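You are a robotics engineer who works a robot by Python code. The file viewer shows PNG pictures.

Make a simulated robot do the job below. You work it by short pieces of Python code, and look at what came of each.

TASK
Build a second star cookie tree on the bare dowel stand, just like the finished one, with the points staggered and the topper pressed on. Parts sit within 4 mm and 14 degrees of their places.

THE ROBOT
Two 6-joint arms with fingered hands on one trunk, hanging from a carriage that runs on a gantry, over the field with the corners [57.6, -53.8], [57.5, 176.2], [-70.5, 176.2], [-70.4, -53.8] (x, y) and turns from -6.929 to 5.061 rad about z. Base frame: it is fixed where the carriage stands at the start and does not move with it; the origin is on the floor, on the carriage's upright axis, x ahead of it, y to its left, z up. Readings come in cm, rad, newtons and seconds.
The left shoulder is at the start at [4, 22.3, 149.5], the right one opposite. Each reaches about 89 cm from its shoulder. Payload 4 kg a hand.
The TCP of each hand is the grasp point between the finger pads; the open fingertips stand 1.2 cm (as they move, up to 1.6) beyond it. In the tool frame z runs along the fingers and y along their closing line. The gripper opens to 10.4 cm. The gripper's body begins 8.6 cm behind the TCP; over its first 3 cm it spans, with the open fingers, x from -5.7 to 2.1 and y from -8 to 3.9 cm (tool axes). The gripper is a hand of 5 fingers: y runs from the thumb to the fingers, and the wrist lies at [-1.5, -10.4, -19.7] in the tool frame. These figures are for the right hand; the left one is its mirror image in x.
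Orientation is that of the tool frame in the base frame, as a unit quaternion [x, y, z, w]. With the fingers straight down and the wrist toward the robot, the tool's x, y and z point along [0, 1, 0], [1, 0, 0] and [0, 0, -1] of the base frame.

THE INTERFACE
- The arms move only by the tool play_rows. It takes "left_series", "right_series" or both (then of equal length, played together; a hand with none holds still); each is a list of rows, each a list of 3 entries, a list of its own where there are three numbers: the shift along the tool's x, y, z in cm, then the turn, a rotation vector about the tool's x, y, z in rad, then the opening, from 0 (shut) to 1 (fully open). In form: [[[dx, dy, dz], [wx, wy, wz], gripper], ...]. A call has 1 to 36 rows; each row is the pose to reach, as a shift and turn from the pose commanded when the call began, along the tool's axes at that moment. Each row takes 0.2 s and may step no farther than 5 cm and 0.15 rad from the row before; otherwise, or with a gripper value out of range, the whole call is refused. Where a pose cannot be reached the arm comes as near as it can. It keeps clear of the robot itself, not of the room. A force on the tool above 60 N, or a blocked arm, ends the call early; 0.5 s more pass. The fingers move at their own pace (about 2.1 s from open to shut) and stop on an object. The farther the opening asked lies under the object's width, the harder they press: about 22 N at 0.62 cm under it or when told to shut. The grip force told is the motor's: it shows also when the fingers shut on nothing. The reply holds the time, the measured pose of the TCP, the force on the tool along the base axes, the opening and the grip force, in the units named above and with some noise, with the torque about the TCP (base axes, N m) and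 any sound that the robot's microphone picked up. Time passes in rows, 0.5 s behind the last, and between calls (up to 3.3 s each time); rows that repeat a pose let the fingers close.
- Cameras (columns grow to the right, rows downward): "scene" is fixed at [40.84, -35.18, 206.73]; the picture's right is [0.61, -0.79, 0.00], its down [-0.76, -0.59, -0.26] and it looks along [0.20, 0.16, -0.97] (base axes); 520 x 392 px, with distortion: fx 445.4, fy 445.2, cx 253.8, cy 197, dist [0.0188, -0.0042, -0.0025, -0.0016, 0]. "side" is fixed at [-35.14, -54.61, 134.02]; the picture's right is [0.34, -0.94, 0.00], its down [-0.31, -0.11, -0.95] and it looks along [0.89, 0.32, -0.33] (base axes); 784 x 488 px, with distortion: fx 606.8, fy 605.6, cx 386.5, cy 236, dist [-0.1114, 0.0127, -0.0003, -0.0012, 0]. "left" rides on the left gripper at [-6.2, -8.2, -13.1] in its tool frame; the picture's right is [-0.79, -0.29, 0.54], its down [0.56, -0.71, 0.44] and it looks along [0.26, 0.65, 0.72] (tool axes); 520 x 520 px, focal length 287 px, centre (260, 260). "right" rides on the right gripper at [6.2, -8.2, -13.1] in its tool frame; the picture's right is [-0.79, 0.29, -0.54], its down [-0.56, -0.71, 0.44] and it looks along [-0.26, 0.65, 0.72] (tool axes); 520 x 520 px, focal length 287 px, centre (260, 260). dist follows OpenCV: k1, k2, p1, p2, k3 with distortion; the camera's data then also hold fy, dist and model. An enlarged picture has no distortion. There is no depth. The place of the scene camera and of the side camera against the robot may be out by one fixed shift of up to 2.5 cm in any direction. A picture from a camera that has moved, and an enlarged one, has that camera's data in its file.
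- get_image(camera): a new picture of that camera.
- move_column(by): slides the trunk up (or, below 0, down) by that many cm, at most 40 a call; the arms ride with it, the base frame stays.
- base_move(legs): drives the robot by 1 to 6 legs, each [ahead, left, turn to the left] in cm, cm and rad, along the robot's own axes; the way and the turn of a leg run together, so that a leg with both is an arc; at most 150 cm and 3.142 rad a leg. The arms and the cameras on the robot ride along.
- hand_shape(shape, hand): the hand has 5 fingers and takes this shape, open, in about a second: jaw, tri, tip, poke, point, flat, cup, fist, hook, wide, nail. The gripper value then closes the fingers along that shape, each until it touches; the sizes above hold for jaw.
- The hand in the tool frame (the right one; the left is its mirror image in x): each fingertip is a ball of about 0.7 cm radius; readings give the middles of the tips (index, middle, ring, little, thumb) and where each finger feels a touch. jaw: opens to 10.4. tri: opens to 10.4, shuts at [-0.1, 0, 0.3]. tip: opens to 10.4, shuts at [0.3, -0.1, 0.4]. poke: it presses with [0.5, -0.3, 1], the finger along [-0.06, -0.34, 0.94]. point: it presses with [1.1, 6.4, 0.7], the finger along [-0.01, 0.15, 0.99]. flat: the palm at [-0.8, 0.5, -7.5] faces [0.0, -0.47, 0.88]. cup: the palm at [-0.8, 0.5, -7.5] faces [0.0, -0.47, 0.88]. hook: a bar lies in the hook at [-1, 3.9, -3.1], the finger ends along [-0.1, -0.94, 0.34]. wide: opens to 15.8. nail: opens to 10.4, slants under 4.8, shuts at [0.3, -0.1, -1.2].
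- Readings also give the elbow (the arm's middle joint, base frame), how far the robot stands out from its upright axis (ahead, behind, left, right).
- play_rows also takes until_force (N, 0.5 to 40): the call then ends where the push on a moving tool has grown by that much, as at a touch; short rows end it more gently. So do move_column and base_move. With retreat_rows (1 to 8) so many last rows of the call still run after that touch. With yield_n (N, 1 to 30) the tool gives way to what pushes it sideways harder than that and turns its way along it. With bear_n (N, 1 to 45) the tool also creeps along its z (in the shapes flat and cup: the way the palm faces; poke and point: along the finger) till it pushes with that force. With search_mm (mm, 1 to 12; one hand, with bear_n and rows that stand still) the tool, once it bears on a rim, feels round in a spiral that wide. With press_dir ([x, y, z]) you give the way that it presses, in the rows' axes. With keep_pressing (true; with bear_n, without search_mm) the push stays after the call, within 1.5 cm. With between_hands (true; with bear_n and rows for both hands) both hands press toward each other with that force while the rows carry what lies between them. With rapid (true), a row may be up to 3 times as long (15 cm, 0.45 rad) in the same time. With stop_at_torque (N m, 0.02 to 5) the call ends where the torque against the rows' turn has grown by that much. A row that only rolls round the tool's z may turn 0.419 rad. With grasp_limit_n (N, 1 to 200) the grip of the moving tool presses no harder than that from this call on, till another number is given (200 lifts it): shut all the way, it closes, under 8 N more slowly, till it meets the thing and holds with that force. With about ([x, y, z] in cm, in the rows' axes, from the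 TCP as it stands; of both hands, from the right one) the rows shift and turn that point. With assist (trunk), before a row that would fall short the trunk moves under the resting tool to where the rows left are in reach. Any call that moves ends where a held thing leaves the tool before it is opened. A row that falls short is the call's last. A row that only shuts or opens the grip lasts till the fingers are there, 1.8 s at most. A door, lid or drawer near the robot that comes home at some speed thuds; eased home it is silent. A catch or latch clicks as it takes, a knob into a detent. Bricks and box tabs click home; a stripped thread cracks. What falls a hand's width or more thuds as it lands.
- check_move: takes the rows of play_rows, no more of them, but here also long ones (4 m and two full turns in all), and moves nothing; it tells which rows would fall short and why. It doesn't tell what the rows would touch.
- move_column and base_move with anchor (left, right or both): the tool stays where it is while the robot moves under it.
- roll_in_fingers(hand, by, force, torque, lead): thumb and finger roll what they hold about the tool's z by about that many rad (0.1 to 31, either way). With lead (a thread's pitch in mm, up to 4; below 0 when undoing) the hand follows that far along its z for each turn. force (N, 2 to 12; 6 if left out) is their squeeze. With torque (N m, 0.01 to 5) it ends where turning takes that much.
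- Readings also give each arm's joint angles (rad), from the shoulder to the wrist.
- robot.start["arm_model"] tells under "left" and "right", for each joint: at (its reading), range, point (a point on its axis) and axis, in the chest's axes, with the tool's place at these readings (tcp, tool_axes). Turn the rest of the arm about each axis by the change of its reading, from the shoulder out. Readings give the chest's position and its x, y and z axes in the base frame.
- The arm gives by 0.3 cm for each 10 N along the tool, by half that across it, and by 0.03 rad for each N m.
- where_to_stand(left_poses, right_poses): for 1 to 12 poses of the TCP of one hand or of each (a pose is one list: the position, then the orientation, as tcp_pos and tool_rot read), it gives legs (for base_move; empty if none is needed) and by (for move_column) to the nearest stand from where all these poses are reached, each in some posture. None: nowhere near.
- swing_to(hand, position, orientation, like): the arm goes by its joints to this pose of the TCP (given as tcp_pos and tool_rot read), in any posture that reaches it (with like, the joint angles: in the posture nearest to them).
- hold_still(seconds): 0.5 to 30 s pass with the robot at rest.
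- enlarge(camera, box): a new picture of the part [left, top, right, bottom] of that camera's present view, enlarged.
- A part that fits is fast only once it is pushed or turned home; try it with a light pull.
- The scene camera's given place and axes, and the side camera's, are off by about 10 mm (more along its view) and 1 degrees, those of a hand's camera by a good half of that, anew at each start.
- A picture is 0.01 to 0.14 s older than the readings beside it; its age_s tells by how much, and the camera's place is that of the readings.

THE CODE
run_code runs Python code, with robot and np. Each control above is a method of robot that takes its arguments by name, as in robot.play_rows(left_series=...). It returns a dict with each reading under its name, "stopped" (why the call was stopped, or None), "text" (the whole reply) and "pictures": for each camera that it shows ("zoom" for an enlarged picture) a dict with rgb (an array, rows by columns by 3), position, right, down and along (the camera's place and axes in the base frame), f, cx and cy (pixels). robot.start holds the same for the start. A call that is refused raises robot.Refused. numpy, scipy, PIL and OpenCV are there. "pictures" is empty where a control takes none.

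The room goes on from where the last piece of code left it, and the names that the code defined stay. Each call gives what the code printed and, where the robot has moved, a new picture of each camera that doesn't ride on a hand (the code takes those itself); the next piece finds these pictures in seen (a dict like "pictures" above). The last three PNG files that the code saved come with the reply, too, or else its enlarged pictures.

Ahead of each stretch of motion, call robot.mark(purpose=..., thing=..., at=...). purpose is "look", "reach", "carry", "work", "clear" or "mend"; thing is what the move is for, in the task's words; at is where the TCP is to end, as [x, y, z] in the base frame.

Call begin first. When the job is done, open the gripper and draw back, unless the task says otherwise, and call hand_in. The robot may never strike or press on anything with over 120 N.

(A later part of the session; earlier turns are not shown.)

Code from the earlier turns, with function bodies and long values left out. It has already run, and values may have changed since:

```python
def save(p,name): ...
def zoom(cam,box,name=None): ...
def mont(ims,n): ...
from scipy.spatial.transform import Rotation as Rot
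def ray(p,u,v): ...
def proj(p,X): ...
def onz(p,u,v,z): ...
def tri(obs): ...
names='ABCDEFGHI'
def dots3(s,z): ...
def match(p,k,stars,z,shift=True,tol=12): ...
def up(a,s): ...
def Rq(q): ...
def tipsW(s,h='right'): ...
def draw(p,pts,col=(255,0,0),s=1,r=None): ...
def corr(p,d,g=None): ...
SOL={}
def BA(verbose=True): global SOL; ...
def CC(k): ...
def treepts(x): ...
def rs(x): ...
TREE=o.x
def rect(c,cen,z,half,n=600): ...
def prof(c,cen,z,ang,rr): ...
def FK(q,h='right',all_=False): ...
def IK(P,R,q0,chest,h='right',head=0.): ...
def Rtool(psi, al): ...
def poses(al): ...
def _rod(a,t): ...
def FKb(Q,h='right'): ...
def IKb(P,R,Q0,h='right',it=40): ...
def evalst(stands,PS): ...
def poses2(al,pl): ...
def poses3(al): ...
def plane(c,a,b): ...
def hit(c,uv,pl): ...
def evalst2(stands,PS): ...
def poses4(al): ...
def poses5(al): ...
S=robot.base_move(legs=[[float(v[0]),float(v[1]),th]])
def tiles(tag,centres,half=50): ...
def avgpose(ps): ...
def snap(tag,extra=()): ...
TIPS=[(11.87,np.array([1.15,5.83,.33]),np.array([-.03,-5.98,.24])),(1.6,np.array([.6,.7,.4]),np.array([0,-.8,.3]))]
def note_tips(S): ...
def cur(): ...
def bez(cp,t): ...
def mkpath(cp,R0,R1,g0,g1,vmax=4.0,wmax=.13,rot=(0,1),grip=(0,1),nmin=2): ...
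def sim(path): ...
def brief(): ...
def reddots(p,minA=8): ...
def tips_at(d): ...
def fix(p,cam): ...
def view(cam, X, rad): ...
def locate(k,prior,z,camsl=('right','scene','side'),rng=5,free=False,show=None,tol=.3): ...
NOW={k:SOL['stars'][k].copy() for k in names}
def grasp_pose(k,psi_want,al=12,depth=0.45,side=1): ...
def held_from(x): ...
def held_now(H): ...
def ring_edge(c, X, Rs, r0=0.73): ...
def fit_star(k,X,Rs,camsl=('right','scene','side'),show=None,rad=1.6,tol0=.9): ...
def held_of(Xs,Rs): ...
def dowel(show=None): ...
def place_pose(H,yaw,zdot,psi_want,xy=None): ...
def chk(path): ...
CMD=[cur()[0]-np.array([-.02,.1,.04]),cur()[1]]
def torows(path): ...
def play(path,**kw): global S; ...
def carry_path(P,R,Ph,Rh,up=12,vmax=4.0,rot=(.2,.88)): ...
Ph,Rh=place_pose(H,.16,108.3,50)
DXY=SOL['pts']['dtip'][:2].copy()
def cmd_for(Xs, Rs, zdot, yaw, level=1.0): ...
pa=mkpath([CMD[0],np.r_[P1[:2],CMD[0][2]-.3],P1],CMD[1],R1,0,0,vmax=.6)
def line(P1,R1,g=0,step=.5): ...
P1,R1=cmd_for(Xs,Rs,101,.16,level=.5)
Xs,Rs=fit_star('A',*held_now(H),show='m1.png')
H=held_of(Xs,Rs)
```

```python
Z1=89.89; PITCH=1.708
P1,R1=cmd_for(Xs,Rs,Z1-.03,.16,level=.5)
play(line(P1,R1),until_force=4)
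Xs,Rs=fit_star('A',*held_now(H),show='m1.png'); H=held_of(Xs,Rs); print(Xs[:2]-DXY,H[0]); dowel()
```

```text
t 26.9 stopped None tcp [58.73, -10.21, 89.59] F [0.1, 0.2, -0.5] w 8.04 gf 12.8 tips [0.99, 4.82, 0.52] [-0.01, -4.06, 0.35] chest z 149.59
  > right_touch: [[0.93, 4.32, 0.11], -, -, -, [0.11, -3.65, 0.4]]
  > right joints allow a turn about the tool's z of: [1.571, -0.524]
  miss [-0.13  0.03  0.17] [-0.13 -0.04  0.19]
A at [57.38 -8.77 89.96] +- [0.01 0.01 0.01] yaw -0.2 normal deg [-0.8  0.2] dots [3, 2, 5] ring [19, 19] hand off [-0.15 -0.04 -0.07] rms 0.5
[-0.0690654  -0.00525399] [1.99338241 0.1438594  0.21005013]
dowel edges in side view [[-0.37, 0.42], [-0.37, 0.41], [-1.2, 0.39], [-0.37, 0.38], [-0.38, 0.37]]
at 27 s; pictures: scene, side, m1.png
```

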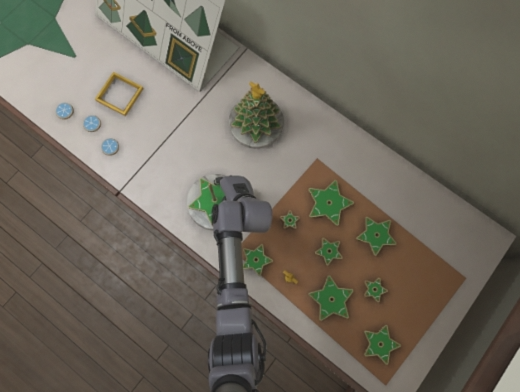

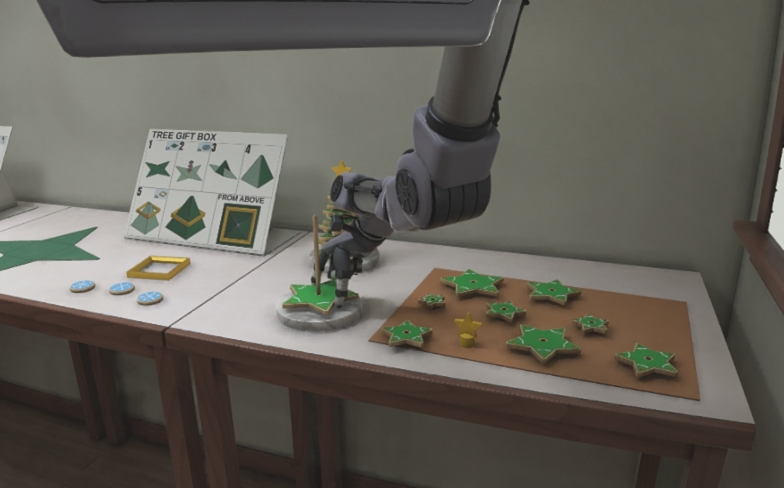

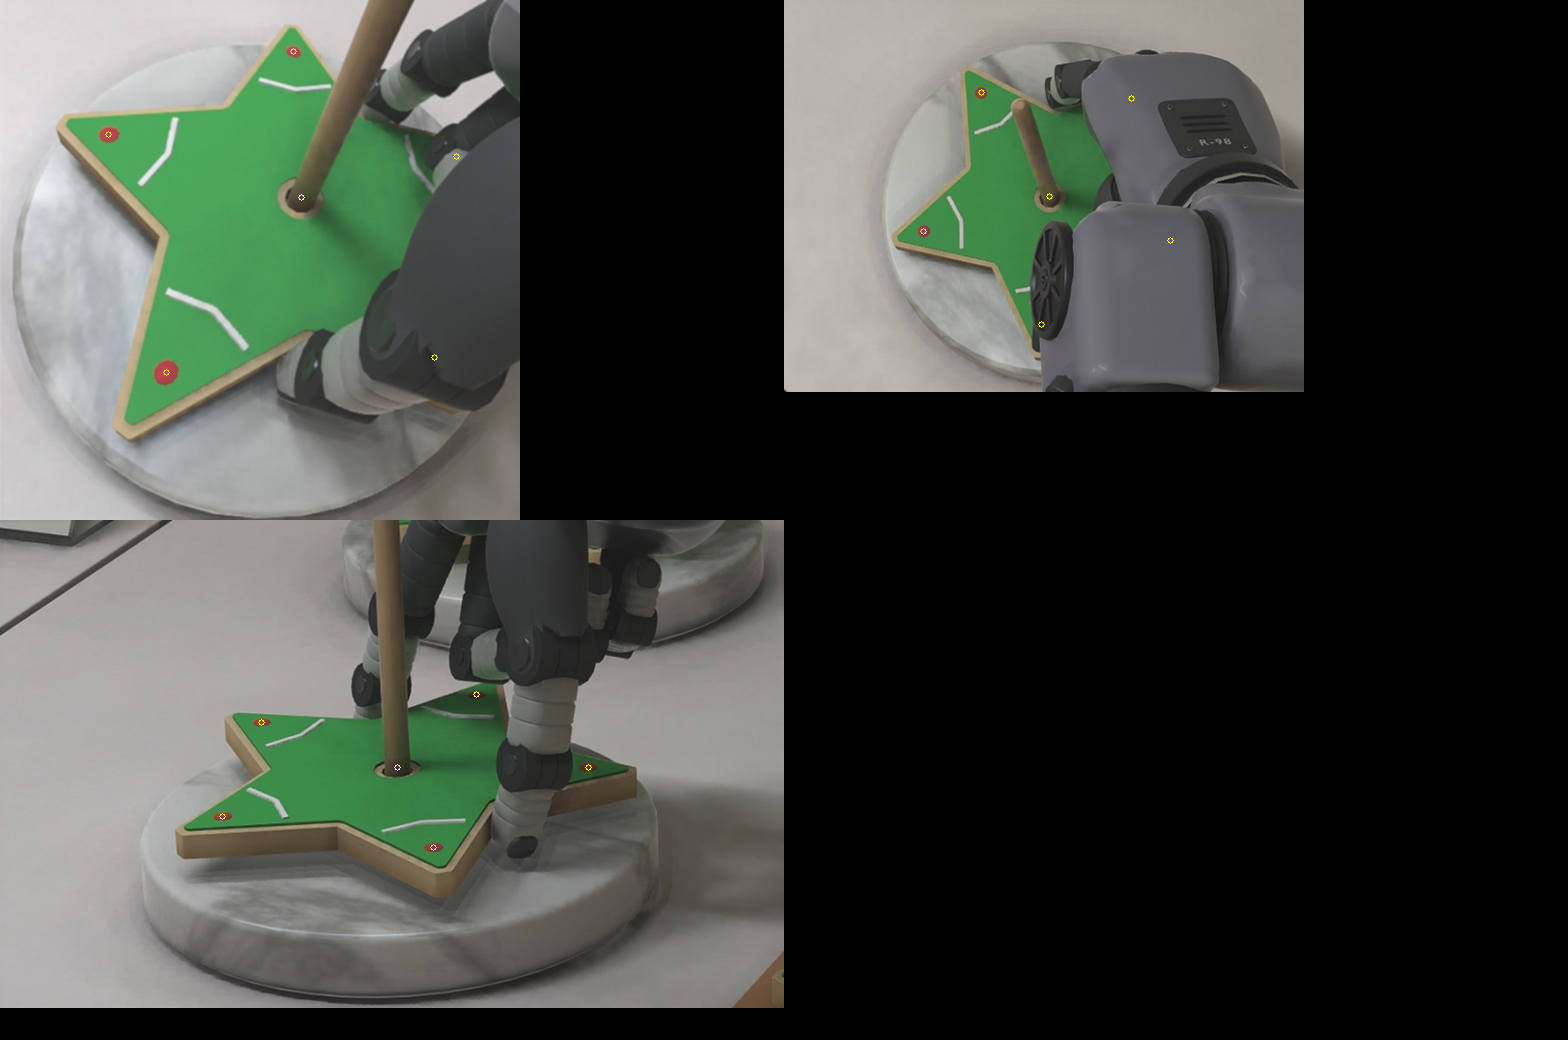

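```python
def g_for(d): return float(np.clip((d-1.45)/10.3,0,1))
def hand_spheres(g):
    ti,tt=tips_at(1.45+10.3*g); out=[]
    for a,b,r0,r1 in ((ti,[1.1,max(3.3,ti[1]-.5),-3.5],.8,1.0),([1.1,max(3.3,ti[1]-.5),-3.5],[1.1,2.5,-8],1.0,1.2),(tt,[0,min(-3.3,tt[1]),-4],.8,1.1),([0,min(-3.3,tt[1]),-4],[.3,-3.5,-9.5],1.1,2.0)):
        for t in np.linspace(0,1,4): out.append([*(np.array(a)*(1-t)+np.array(b)*t),r0*(1-t)+r1*t])
    out+=[[-1,2.6,-2.2,1],[-1,.6,-3,.9],[-3,2.6,-3,1],[-3,.6,-3.7,.9],[-5,2,-4.2,1],[-4.5,0,-5,.9]]
    for x_ in (.3,-4): out+=[[x_,2,-9,1.9],[x_,-1,-10.5,1.9],[x_,-4,-12.5,1.9]]
    out+=[[-1.5,-7,-15,4],[-1.5,-10.4,-19.7,5],[6.2,-8.2,-13.1,2.2],[3.5,-8.2,-15,1.2]]
    return np.array(out,float)
STACK=[]; TOPPER=[np.array([53.7,-37.6,86.15])]
def clearance(path,skip=0,held=None):
    res={}
    for n,(P,R,g) in enumerate(path):
        if n<skip: continue
        sp=hand_spheres(g if held is None else held[2]); C=P+sp[:,:3]@R.T; r=sp[:,3]
        if held is not None:
            Hh,k=held[:2]; rr=SOL['stars'][k][3]*1.25; Lc=np.concatenate([dots3([0,0,0,rr],-.6),dots3([0,0,.63,rr*.55],-.6),[[0,0,-1.3]]])
            C=np.vstack([C,P+(Hh[0]+Lc@Hh[1].T)@R.T]); r=np.r_[r,np.full(11,.55)]
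        def cyl(c,rad,top): 
            a=np.maximum(np.linalg.norm(C[:,:2]-c[:2],axis=1)-rad,0); b=np.maximum(C[:,2]-top,0); return (np.hypot(a,b)-r).min()
        d={'dowel':cyl(DXY,.4,105),'model':min(cyl(TREE[:2],8.6,92),cyl(TREE[:2],6.5,98),cyl(TREE[:2],4,109.5)),'sill':(C[:,1]-r+82.7).min()}
        if TOPPER: d['topper']=cyl(TOPPER[0],2.4,92.1)
        d['stack']=min([cyl(DXY,8.6,88.1)]+[cyl(DXY,SOL['stars'][k][3]*1.25,Z1+i*PITCH) for i,k in enumerate(STACK)])
        for k,v in d.items(): res[k]=min(res.get(k,99),v)
    print('clearance',{k:round(float(v),1) for k,v in res.items()})
def leave_path(k,psi,al=12,side=1,hov=3.5,g_rel=None,rot=(.2,.9)):
    Pg,Rg,ch,psi=grasp_pose(k,psi,al=al,side=side,depth=.35); P,R=CMD; f=np.array(S['right_fingertips'])
    g0=g_for(np.linalg.norm(f[0]-f[4])+1.6); g1=g_for(ch+1.7); Pa=Pg+[0,0,hov]
    away=-R[:,0]*[1,1,0]; away/=np.linalg.norm(away); top=max(P[2]+4,97)
    cp=[P,P+[0,0,4],P+[0,0,5]+5*away,np.r_[.5*(P+Pa)[:2],top],Pa+[0,0,6],Pa]
    return [(P,R,g0)],mkpath(cp,R,Rg,g0,g1,vmax=4.3,rot=rot,grip=(.3,.8)),Pg
STACK.append('A')
rel,pa,Pg=leave_path('B',2); sim(pa); clearance(pa,skip=2); print(chk(pa),np.round([p[0] for p in pa],1)[:6],rel[0][2],pa[-1][2])
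```

```text
rows 14 err 0.00 margin 0.50 sv 8.8 elbow y -50.5 max dq 0.16
clearance {'dowel': 4.8, 'model': 10.1, 'sill': 37.4, 'topper': 12.5, 'stack': 2.0}
every row is in reach [[ 58.9 -10.3  90.5]
 [ 59.6 -11.   91.9]
 [ 60.8 -12.5  93.1]
 [ 62.3 -14.6  94. ]
 [ 64.  -17.1  94.7]
 [ 65.9 -19.8  95.3]] 0.8823054175549293 0.858703000403368
at 27 s; pictures: scene, side
```

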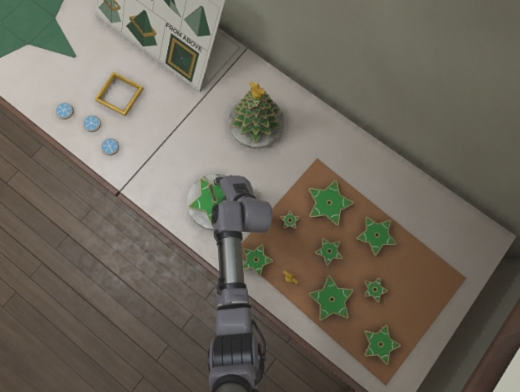

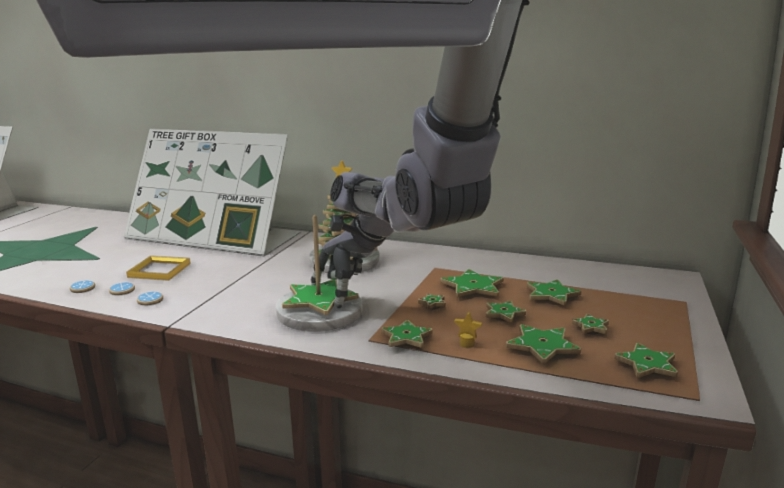

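```python
LAB={'A':'largest star cookie','B':'second star cookie','C':'third star cookie','D':'fourth star cookie','E':'fifth star cookie','F':'sixth star cookie','G':'seventh star cookie','H':'eighth star cookie','I':'smallest star cookie'}
def Rz(deg): return Rot.from_rotvec([0,0,np.radians(deg)]).as_matrix()
def yaw_of(k): return .16+36*(names.index(k)%2)
def z_of(k): return Z1+PITCH*names.index(k)
def go_next(prev,k,rel,pa,Pg):
    robot.mark(purpose='clear',thing=LAB[prev],at=np.round(pa[1][0],1).tolist())
    play(rel)
    robot.mark(purpose='reach',thing=LAB[k],at=np.round(Pg,1).tolist())
    play(pa); note_tips(S)
    fit_star(prev,np.r_[DXY,z_of(prev)],Rz(yaw_of(prev)),camsl=('scene','side'))
    x=locate(k,NOW[k],SOL['z'],show='m1.png'); print('   moved by',np.round(x[:2]-NOW[k][:2],2)); NOW[k][:3]=x[:3]
go_next('A','B',rel,pa,Pg)
```

```text
t 28.4 stopped None tcp [58.72, -10.21, 89.57] F [0.1, -0.1, -0.7] w 9.18 gf 0.1 tips [1.05, 5.36, 0.41] [-0.01, -5.29, 0.27] chest z 149.59
  > left_mean force: [-0.05, 0.04, 0.0]
  > right_mean force: [0.16, 0.32, -0.26]
  > right joints allow a turn about the tool's z of: [1.571, -0.524]
  miss [-0.11  0.02  0.11] [ 0.01 -0.07  0.12]
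t 31.6 stopped None tcp [76.4, -35.7, 91.29] F [-0.2, -0.3, 0.4] w 9.03 gf 0.1 tips [1.02, 5.18, 0.42] [-0.01, -5.29, 0.27] chest z 149.59
  > right joints allow a turn about the tool's z of: [1.047, -0.873]
  miss [-0.1   0.03 -0.15] [ 0.14  0.27 -0.09]
A at [57.37 -8.77 89.87] +- [0.01 0.01 0.01] yaw -0.1 normal deg [ 0. -0.] dots [5, 5] ring [19] hand off [0. 0. 0.] rms 0.2
B at [ 76.76 -33.83] yaw 20.0  dots [4, 3, 5] rms 0.023
   moved by [ 0.03 -0.04]
at 32 s; pictures: scene, side, m1.png
```

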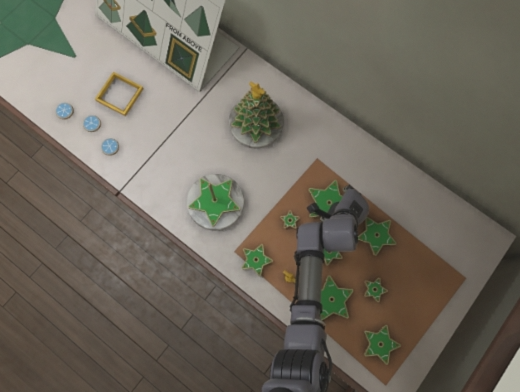

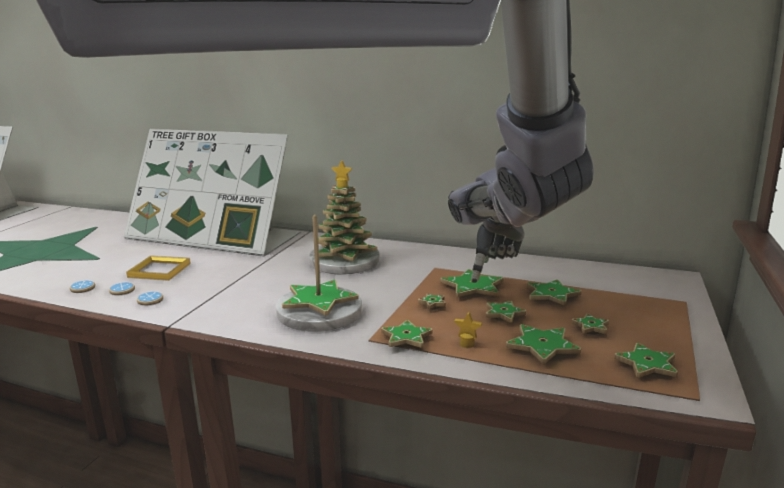

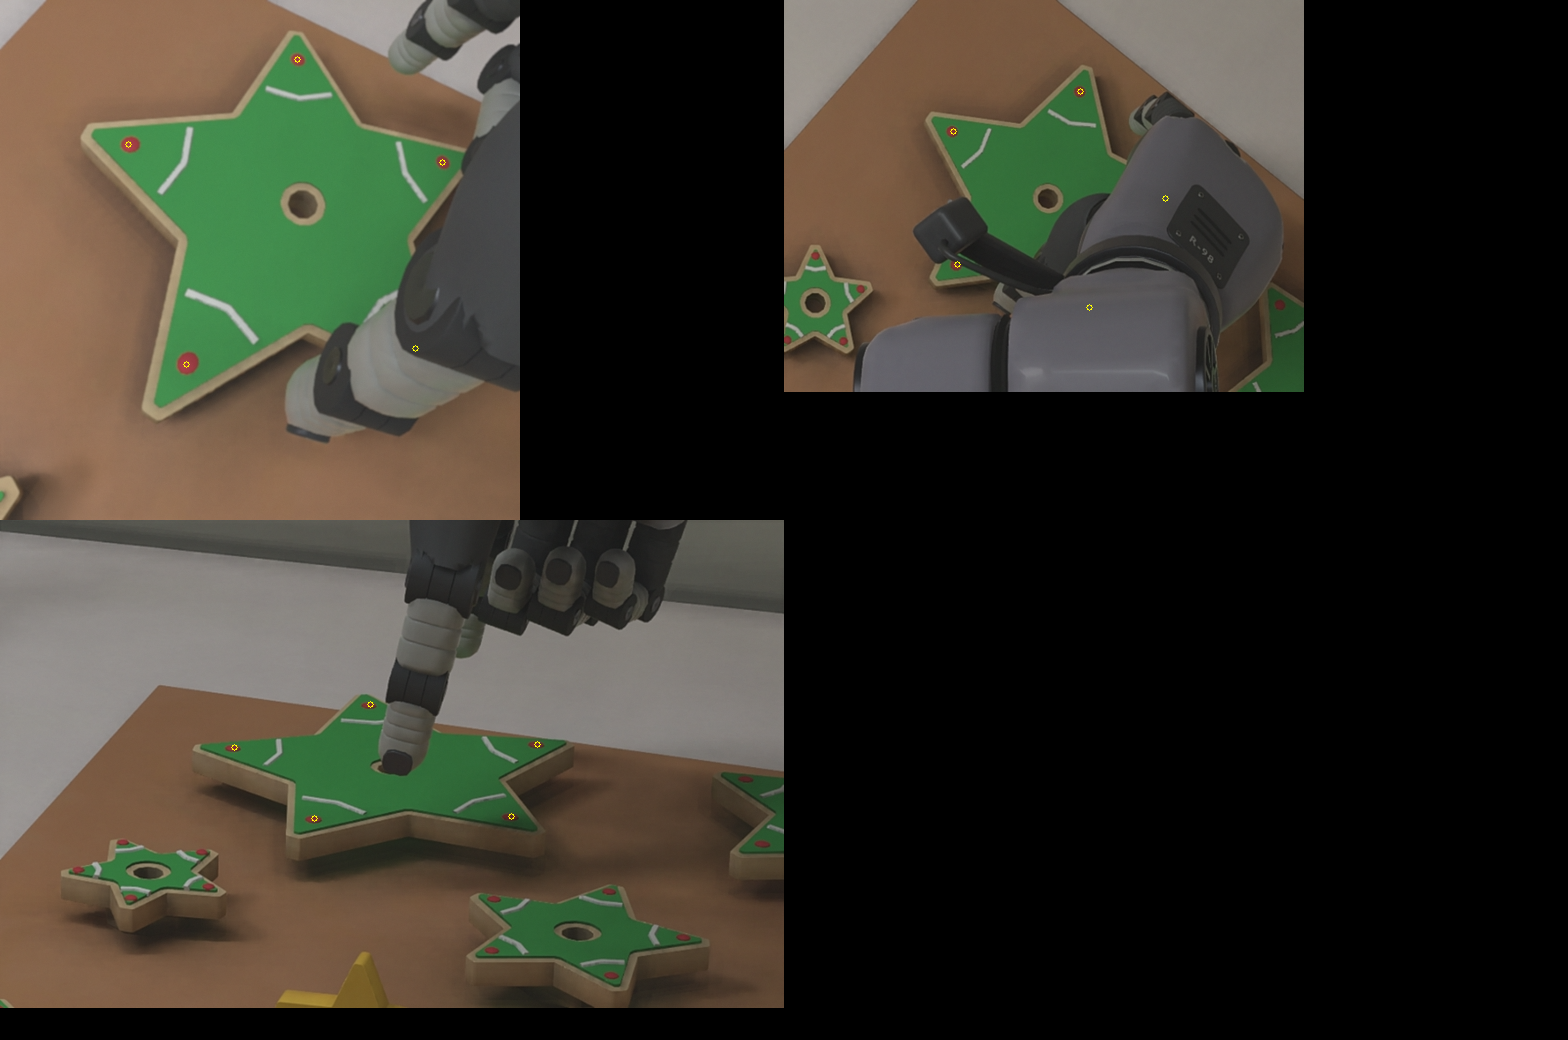

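```python
Z1=89.87
def pick(k,psi,al=12,side=1,depth=.35,force=12):
    global H
    Pg,Rg,ch,psi=grasp_pose(k,psi,al=al,side=side,depth=depth); g=g_for(ch+1.7)
    robot.mark(purpose='reach',thing=LAB[k],at=np.round(Pg,1).tolist())
    pa=mkpath([CMD[0],np.r_[Pg[:2],CMD[0][2]-1],Pg],CMD[1],Rg,g,g,vmax=1.0); play(pa,until_force=6)
    assert not S['stopped']
    x=locate(k,NOW[k],SOL['z']); assert np.linalg.norm(x[:2]-NOW[k][:2])<.35
    play([(*CMD,0)],grasp_limit_n=force); note_tips(S); print('  tips z',np.round(tipsW(S)[[0,4],2],2),'chord wanted %.2f is %.2f'%(ch,TIPS[-1][0]))
    Xs,Rs=fit_star(k,np.r_[NOW[k][:2],SOL['z']],Rz(np.degrees(NOW[k][2]))); H=held_of(Xs,Rs)
    assert S['right_grasp_force']>.6*force and abs(TIPS[-1][0]-ch)<.6
def carry(k,psi,up=12,zh=107.8,sag=0,rot=(.2,.88),go=True):
    global H,Xs,Rs
    Hs=(H[0],Rot.from_rotvec([0,-np.radians(sag),0]).as_matrix()@H[1])
    Ph,Rh=place_pose(Hs,yaw_of(k),zh,psi,DXY); Pe,Re=place_pose(Hs,yaw_of(k),z_of(k),psi,DXY)
    pa=carry_path(*CMD,Ph,Rh,up=up,rot=rot); sim(pa); clearance(pa,skip=1,held=(H,k,.6)); t=chk(pa+[(Pe,Re,0)]); print(t)
    if not go: return pa
    assert t.startswith('every')
    robot.mark(purpose='carry',thing=LAB[k],at=np.round(Pe,1).tolist())
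    play(pa); CMD[0]=cur()[0].copy()
    Xs,Rs=fit_star(k,*held_now(Hs),show='m1.png'); H=held_of(Xs,Rs); dowel(); print('off axis',np.round(Xs[:2]-DXY,2),H[0])
pick('B',2)
pa=carry('B',14,up=16,sag=2,go=False); print(np.round([p[0] for p in pa],1)[::2])
```

```text
t 33.5 stopped None tcp [76.53, -35.77, 87.97] F [0.7, -0.5, -0.6] w 9.03 gf 0.0 tips [1.02, 5.18, 0.42] [-0.01, -5.29, 0.27] chest z 149.59
  > right joints allow a turn about the tool's z of: [0.698, -0.349]
  miss [-0.01  0.    0.03] [-0.11  0.18 -0.09]
B at [ 76.81 -33.75] yaw 20.0  dots [3, 2, 5] rms 0.02
t 34.9 stopped None tcp [76.51, -35.77, 87.94] F [0.7, -0.1, -0.2] w 7.1 gf 11.4 tips [1.01, 4.24, 0.37] [-0.11, -4.13, 0.34] chest z 149.59
  > left_mean force: [-0.15, 0.22, 0.24]
  > right_mean force: [-0.05, -0.18, 0.02]
  > right_touch: [[0.87, 3.67, 0.37], -, -, -, [0.04, -3.61, 0.32]]
  > right joints allow a turn about the tool's z of: [0.698, -0.349]
  miss [-0.03  0.   -0.01] [-0.08  0.13 -0.06]
  tips z [87.76 87.61] chord wanted 8.59 is 8.44
B at [ 76.55 -33.84  87.99] +- [0.01 0.01 0.01] yaw 19.5 normal deg [-0.1 -0. ] dots [3, 2, 5] ring [24, 24] hand off [-0.09 -0.09 -0.1 ] rms 0.2
rows 16 err 0.00 margin 0.29 sv 7.4 elbow y -52.3 max dq 0.14
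clearance {'dowel': 1.0, 'model': 13.3, 'sill': 37.8, 'topper': 14.1, 'stack': 16.1}
every row is in reach
[[ 76.4 -35.6  89. ]
 [ 75.9 -34.9  93.2]
 [ 74.4 -32.8  98.9]
 [ 71.5 -29.  104.7]
 [ 67.6 -23.7 109.1]
 [ 63.4 -18.  111.4]
 [ 59.7 -12.9 111.5]
 [ 58.  -10.7 108.8]]
at 35 s; pictures: scene, side, 202_zoom.png, 203_zoom.png, 204_zoom.png
```

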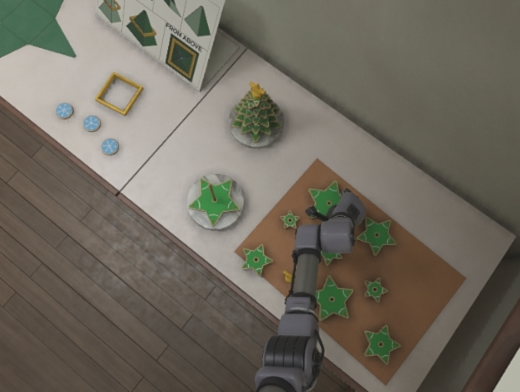

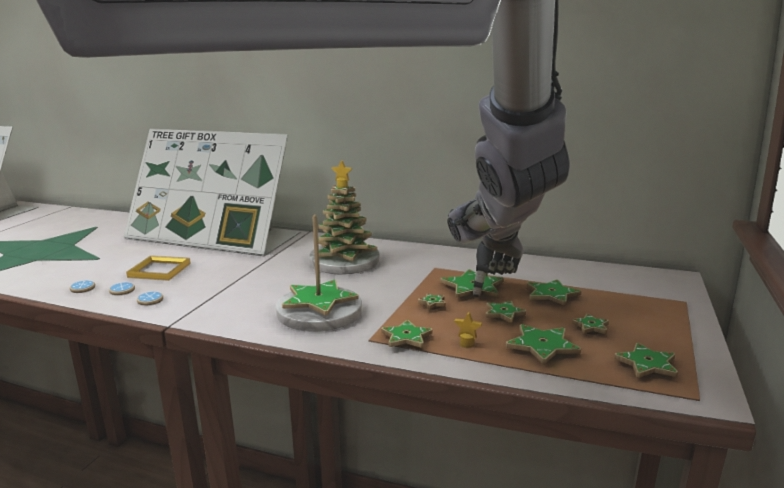

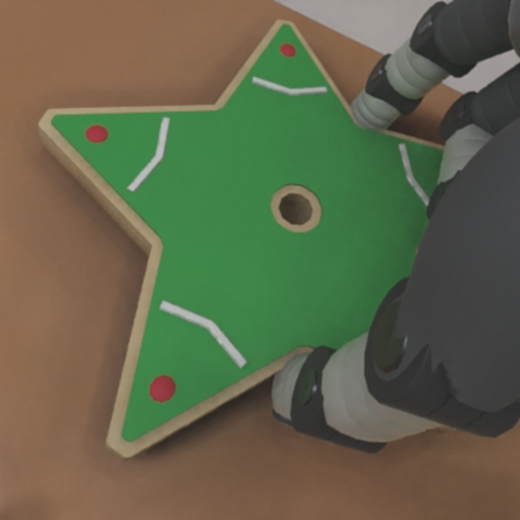

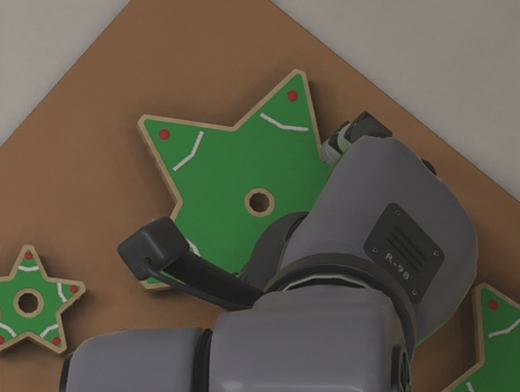

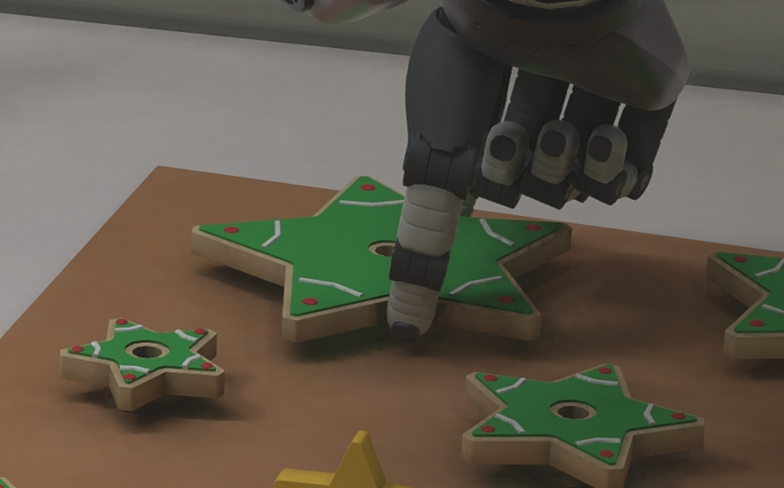

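```python
carry('B',14,up=16,sag=2,zh=108)
```

```text
rows 16 err 0.00 margin 0.29 sv 7.4 elbow y -52.3 max dq 0.14
clearance {'dowel': 1.2, 'model': 13.3, 'sill': 37.8, 'topper': 14.1, 'stack': 16.3}
every row is in reach
t 38.5 stopped None tcp [58.04, -10.66, 107.85] F [0.4, -0.4, -1.2] w 7.04 gf 12.4 tips [0.94, 4.14, 0.38] [0.09, -4.05, 0.26] chest z 149.59
  > right_touch: [[0.92, 3.7, 0.42], -, -, -, [0.1, -3.62, 0.33]]
  > right joints allow a turn about the tool's z of: [1.571, -2.793]
  miss [ 0.08 -0.04 -0.04] [-0.14  0.12 -0.  ]
B at [ 57.41  -8.83 107.82] +- [0.02 0.01 0.03] yaw 34.7 normal deg [-1.2  3.5] dots [3, 2, 2] ring [24, 12] hand off [ 0.08 -0.1  -0.03] rms 0.3
dowel edges in side view [[-0.36, 0.39], [-0.37, 0.39], [-1.2, 0.39], [-0.36, 0.38], [-0.37, 0.37]]
off axis [-0.03 -0.06] [ 1.85898524 -0.25565999  0.48682583]
at 39 s; pictures: scene, side, m1.png
```

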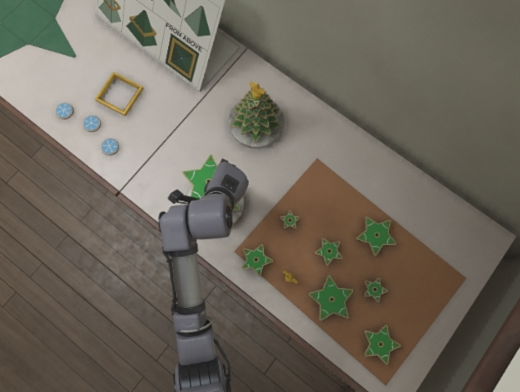

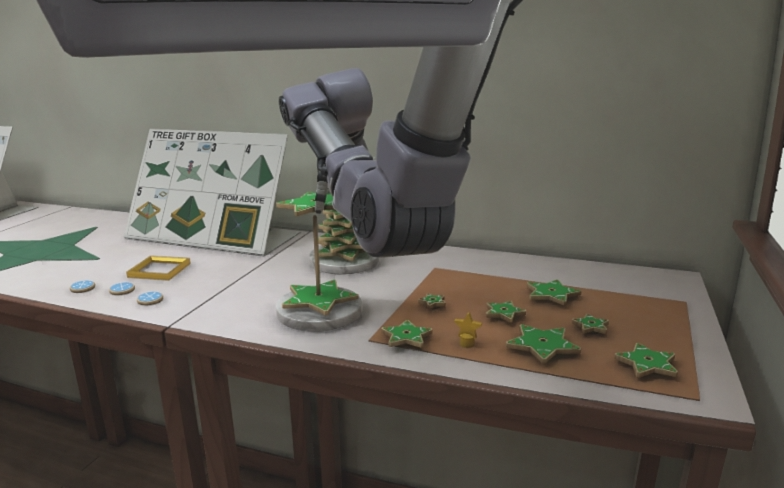

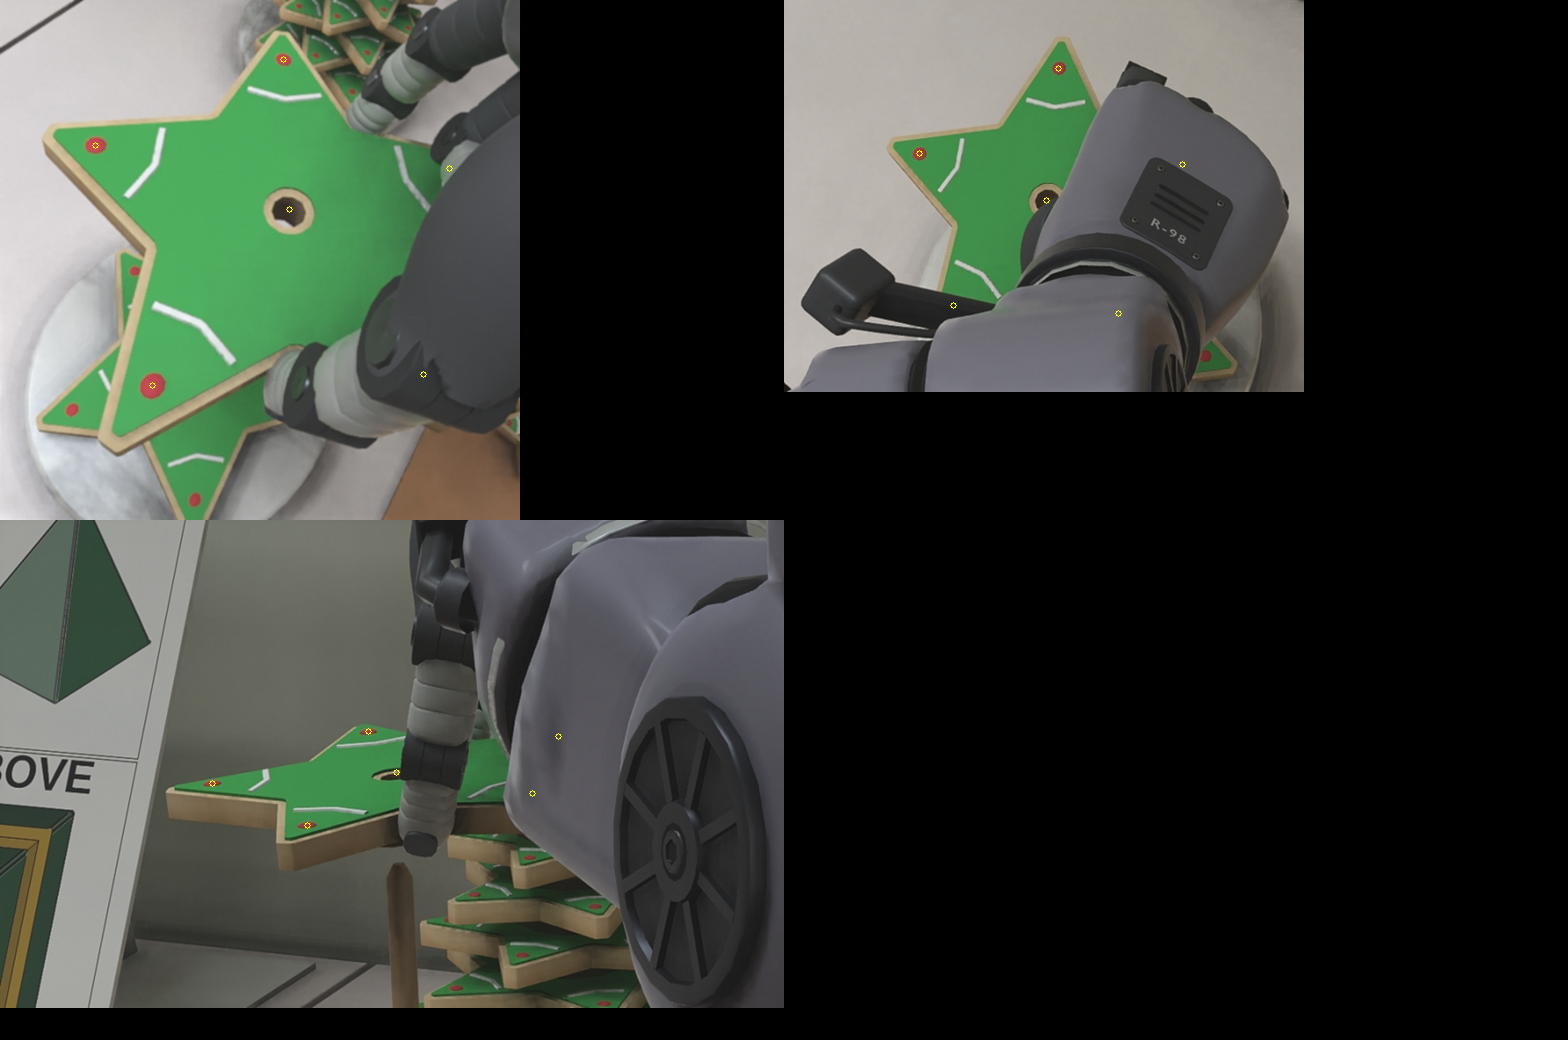

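```python
def thread(k,zmid=103.5):
    global H,Xs,Rs
    P1,R1=cmd_for(Xs,Rs,min(107.15,Xs[2]-.3),yaw_of(k))
    pa=mkpath([CMD[0],np.r_[P1[:2],CMD[0][2]-.2],P1],CMD[1],R1,0,0,vmax=.45,wmax=.04,nmin=2)
    dz=min(107.15,Xs[2]-.3)-zmid; n=int(np.ceil(dz/.45))
    pa+=[(P1-[0,0,dz*i/n],R1,0) for i in range(1,n+1)]
    H0=H; play(pa,until_force=4)
    Xs,Rs=fit_star(k,*held_now(H),show='m1.png'); H=held_of(Xs,Rs); print('off axis',np.round(Xs[:2]-DXY,2),'slip',np.round(H[0]-H0[0],2))
    return (not S['stopped']) and abs(Xs[2]-zmid)<.35 and np.linalg.norm(Xs[:2]-DXY)<.17 and np.linalg.norm(Rs[:2,2])<.07
def seat(k):
    global H,Xs,Rs
    P1,R1=cmd_for(Xs,Rs,z_of(k)-.05,yaw_of(k),level=.7)
    play(line(P1,R1),until_force=4)
    Xs,Rs=fit_star(k,*held_now(H),show='m2.png'); H=held_of(Xs,Rs); print('off axis',np.round(Xs[:2]-DXY,2),'above seat %.2f'%(Xs[2]-z_of(k))); dowel()
if thread('B'): seat('B')
```

```text
t 41.1 stopped None tcp [58.05, -10.72, 103.42] F [0.5, -0.1, -1.6] w 6.99 gf 12.5 tips [0.94, 4.14, 0.38] [0.03, -4.05, 0.29] chest z 149.59
  > right_touch: [[0.84, 3.65, 0.42], -, -, -, [-0.02, -3.57, 0.25]]
  > right joints allow a turn about the tool's z of: [2.443, -2.793]
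  miss [-0.07 -0.14  0.01] [ 0.37 -0.01  0.07]
B at [ 57.4   -8.78 103.5 ] +- [0.01 0.01 0.01] yaw 37.4 normal deg [-0.5  0.5] dots [3, 2, 5] ring [22, 18] hand off [-0.04 -0.11 -0.09] rms 0.8
off axis [-0.05 -0.01] slip [0.1  0.05 0.07]
t 46.3 stopped None tcp [58.15, -10.6, 91.45] F [-0.1, -0.4, -0.5] w 6.98 gf 12.0 tips [0.94, 4.14, 0.38] [0.03, -4.05, 0.29] chest z 149.59
  > right_touch: [[0.96, 3.67, 0.33], -, -, -, [0.04, -3.55, 0.35]]
  > right joints allow a turn about the tool's z of: [1.571, -1.745]
  miss [0.03 0.01 0.02] [ 0.21 -0.02 -0.03]
B at [57.49 -8.71 91.6 ] +- [0.01 0.01 0.01] yaw 36.5 normal deg [-0.4  0.9] dots [3, 3, 5] ring [18, 19] hand off [-0.11  0.08  0.  ] rms 0.2
off axis [0.04 0.06] above seat 0.02
dowel edges in side view [None, None, [0.33, 0.38], [-0.35, 0.38], [-0.38, 0.36]]
at 46 s; pictures: scene, side, m1.png, m2.png
```

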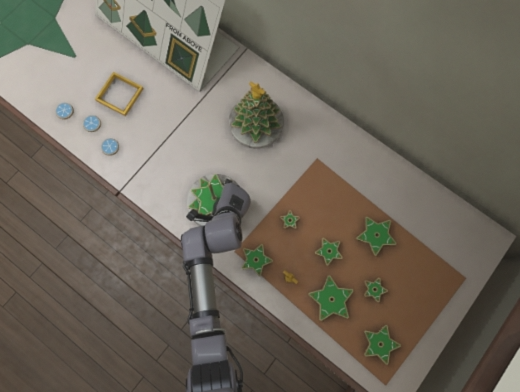

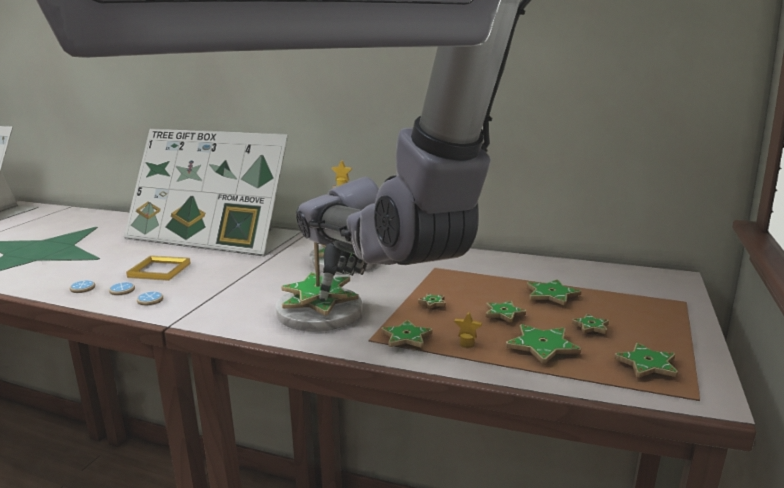

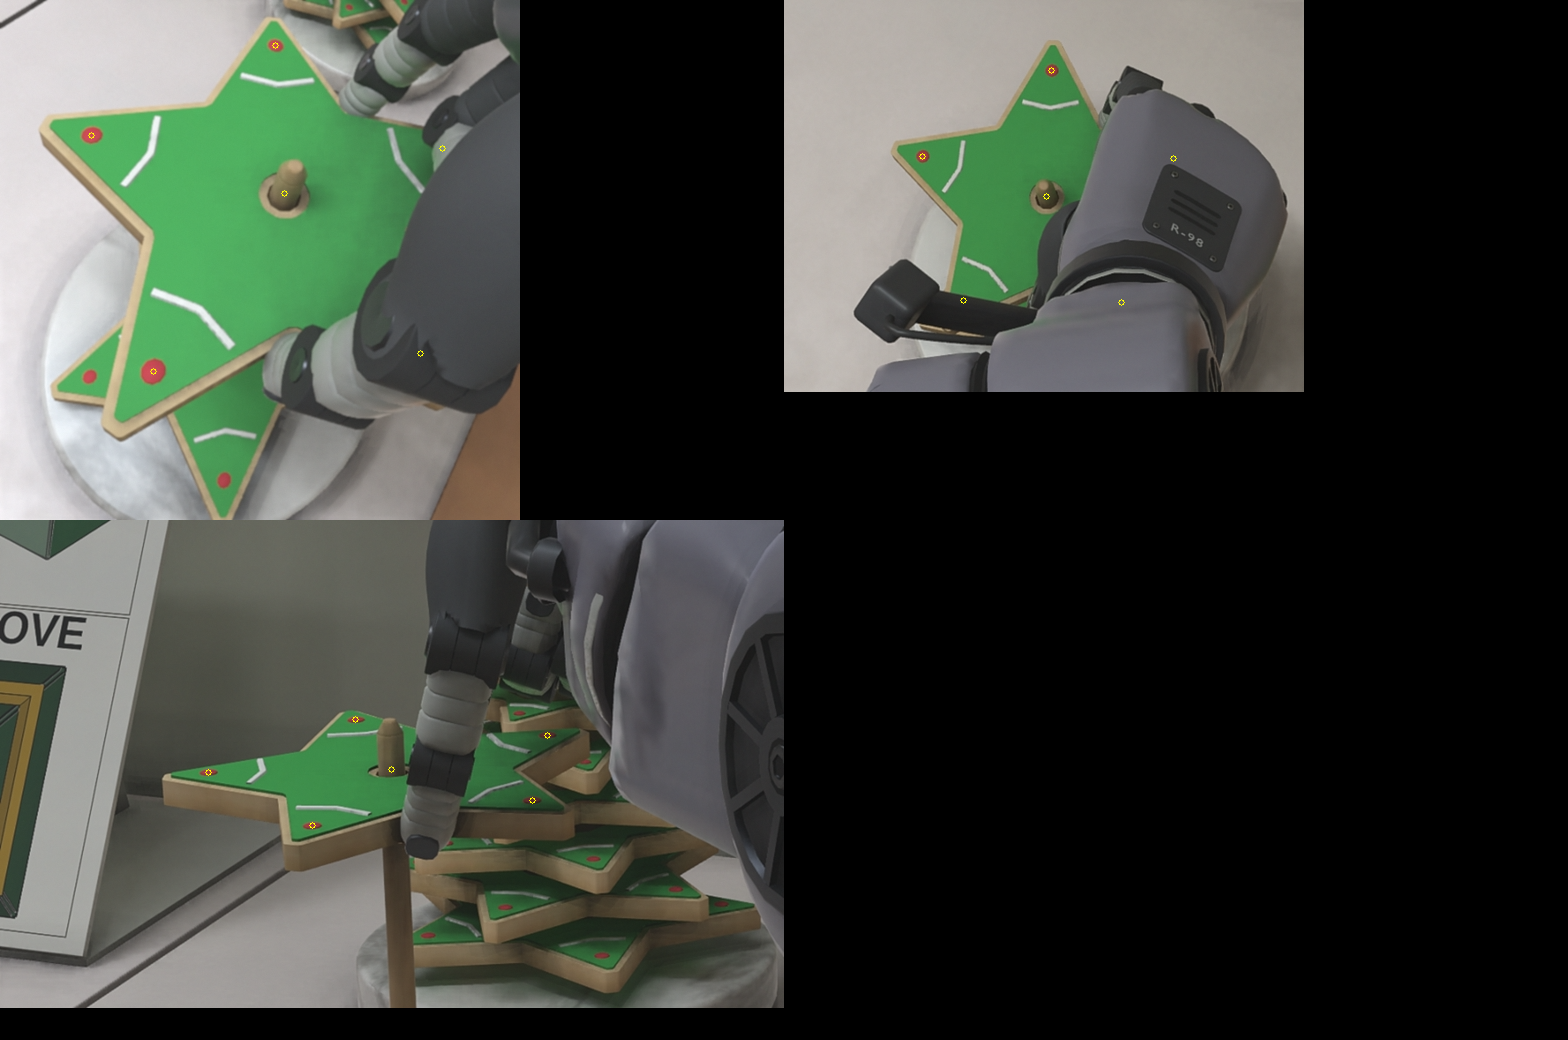

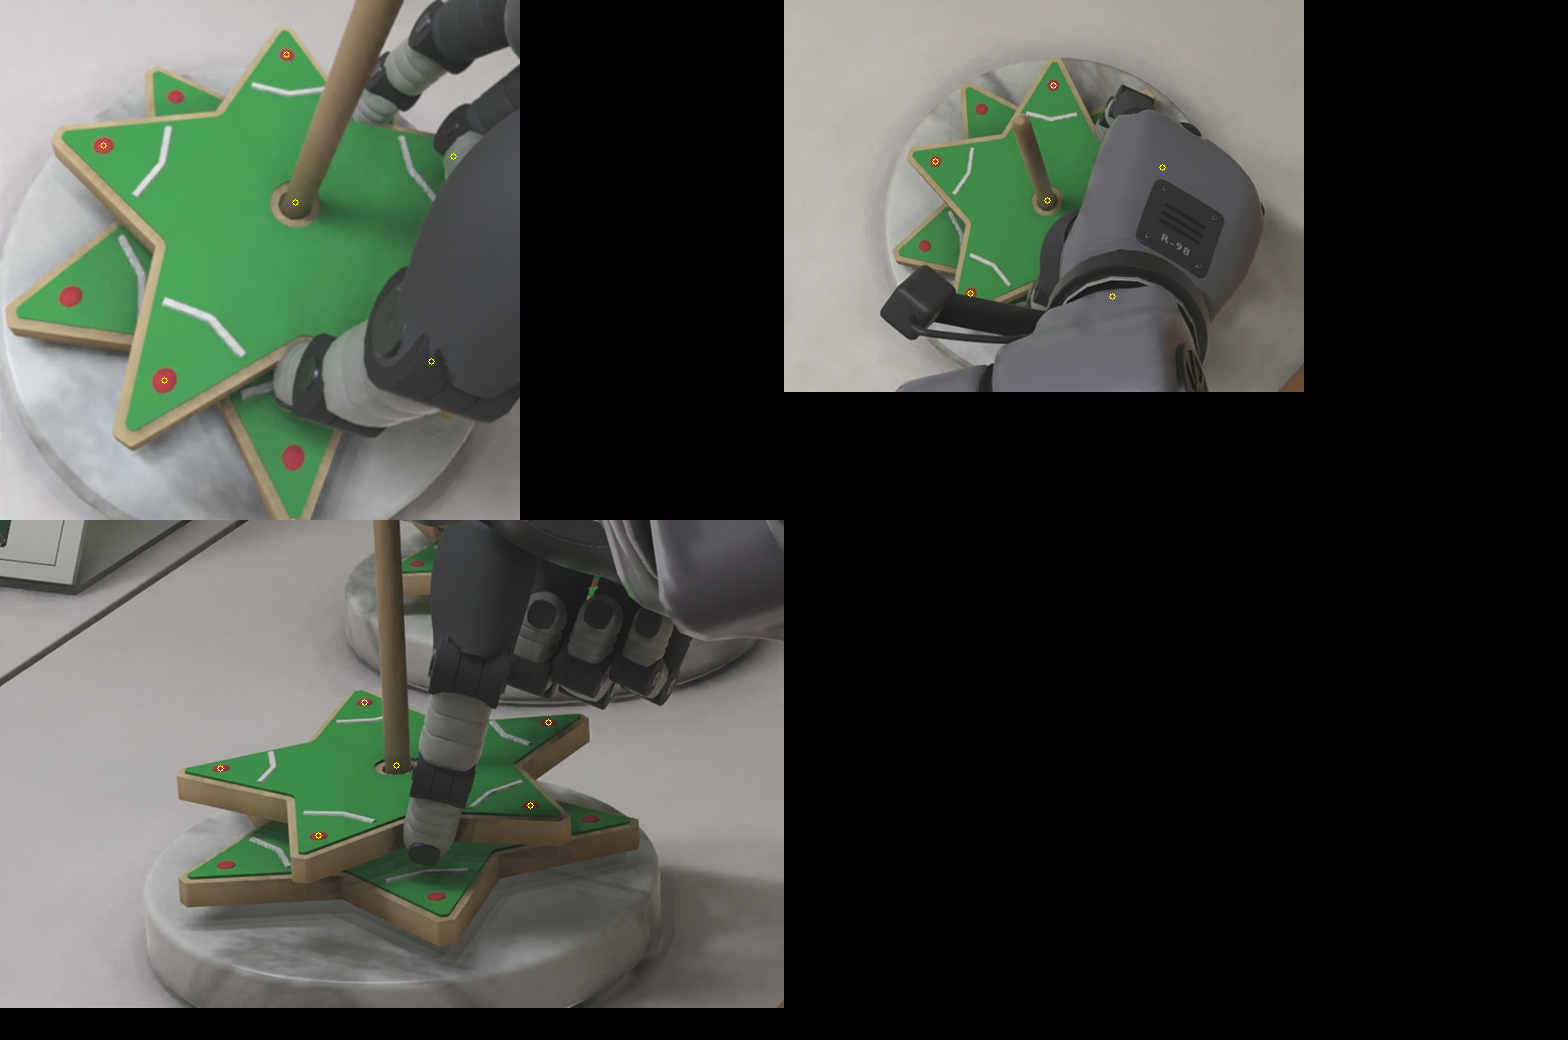

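```python
def leave_path(k,psi,al=12,side=1,hov=3.5,rot=(.2,.9),top=None,drop=6):
    Pg,Rg,ch,psi=grasp_pose(k,psi,al=al,side=side,depth=.45); P,R=CMD; f=np.array(S['right_fingertips'])
    g0=g_for(np.linalg.norm(f[0]-f[4])+1.6); g1=g_for(ch+1.7); Pa=Pg+[0,0,hov]
    away=-R[:,0]*[1,1,0]; away/=np.linalg.norm(away); top=max(P[2]+4,97) if top is None else top
    cp=[P,P+[0,0,4],P+[0,0,5]+5*away,np.r_[.5*(P+Pa)[:2],top],Pa+[0,0,drop],Pa]
    return [(P,R,g0)],mkpath(cp,R,Rg,g0,g1,vmax=4.3,rot=rot,grip=(.3,.8)),Pg
STACK.append('B')
for ps in (-47,25):
    rel,pa,Pg=leave_path('C',ps,top=101,drop=8); sim(pa+[(Pg,pa[-1][1],0)]); clearance(pa+[(Pg,pa[-1][1],pa[-1][2])],skip=2); print(chk(pa))
```

```text
rows 19 err 0.00 margin 0.35 sv 10.3 elbow y -64.5 max dq 0.15
clearance {'dowel': 4.6, 'model': 13.2, 'sill': 24.9, 'topper': 4.0, 'stack': 2.1}
every row is in reach
rows 16 err 0.00 margin 0.36 sv 4.7 elbow y -74.5 max dq 0.24
clearance {'dowel': 5.3, 'model': 13.8, 'sill': 18.1, 'topper': 4.9, 'stack': 2.7}
every row is in reach
at 46 s; pictures: scene, side
```

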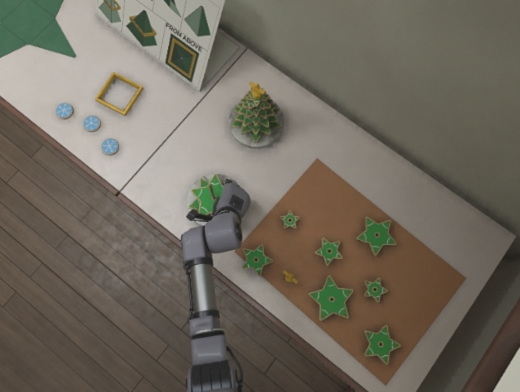

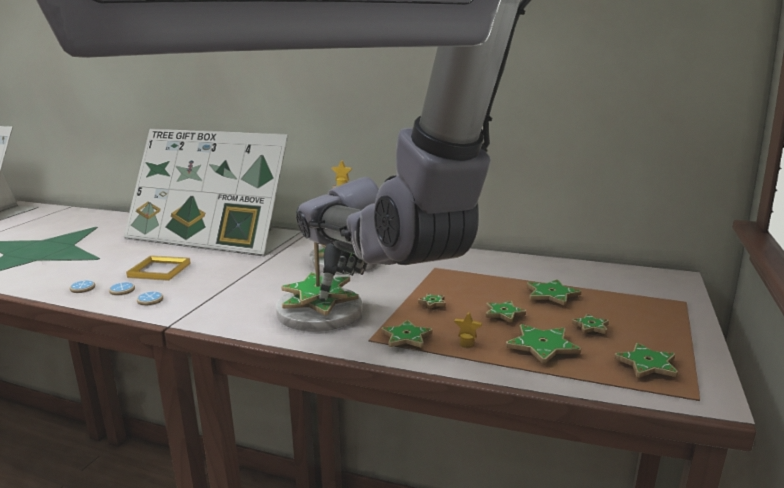

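```python
go_next('B','C',rel,pa,Pg)
```

```text
t 47.8 stopped None tcp [58.15, -10.61, 91.46] F [1.2, 0.1, 0.0] w 8.48 gf 0.0 tips [1.02, 4.88, 0.37] [0.03, -4.99, 0.25] chest z 149.59
  > left_mean force: [0.03, -0.05, -0.15]
  > right_mean force: [-0.01, -0.03, -0.33]
  > right joints allow a turn about the tool's z of: [1.571, -1.745]
  miss [0.03 0.   0.03] [ 0.15 -0.01 -0.02]
t 51.3 stopped None tcp [56.59, -51.38, 91.3] F [0.2, 0.7, 0.1] w 8.36 gf 0.1 tips [0.97, 4.8, 0.41] [0.03, -4.99, 0.25] chest z 149.59
  > right joints allow a turn about the tool's z of: [2.793, -0.175]
  miss [0.07 0.01 0.09] [ 0.19 -0.17 -0.21]
B at [57.47 -8.75 91.58] +- [0.01 0.01 0.01] yaw 36.2 normal deg [ 0. -0.] dots [5, 5] ring [20] hand off [0. 0. 0.] rms 0.2
C at [ 55.88 -49.53] yaw -28.7  dots [4, 3, 4] rms 0.053
   moved by [-0.02  0.16]
at 51 s; pictures: scene, side, m1.png
```

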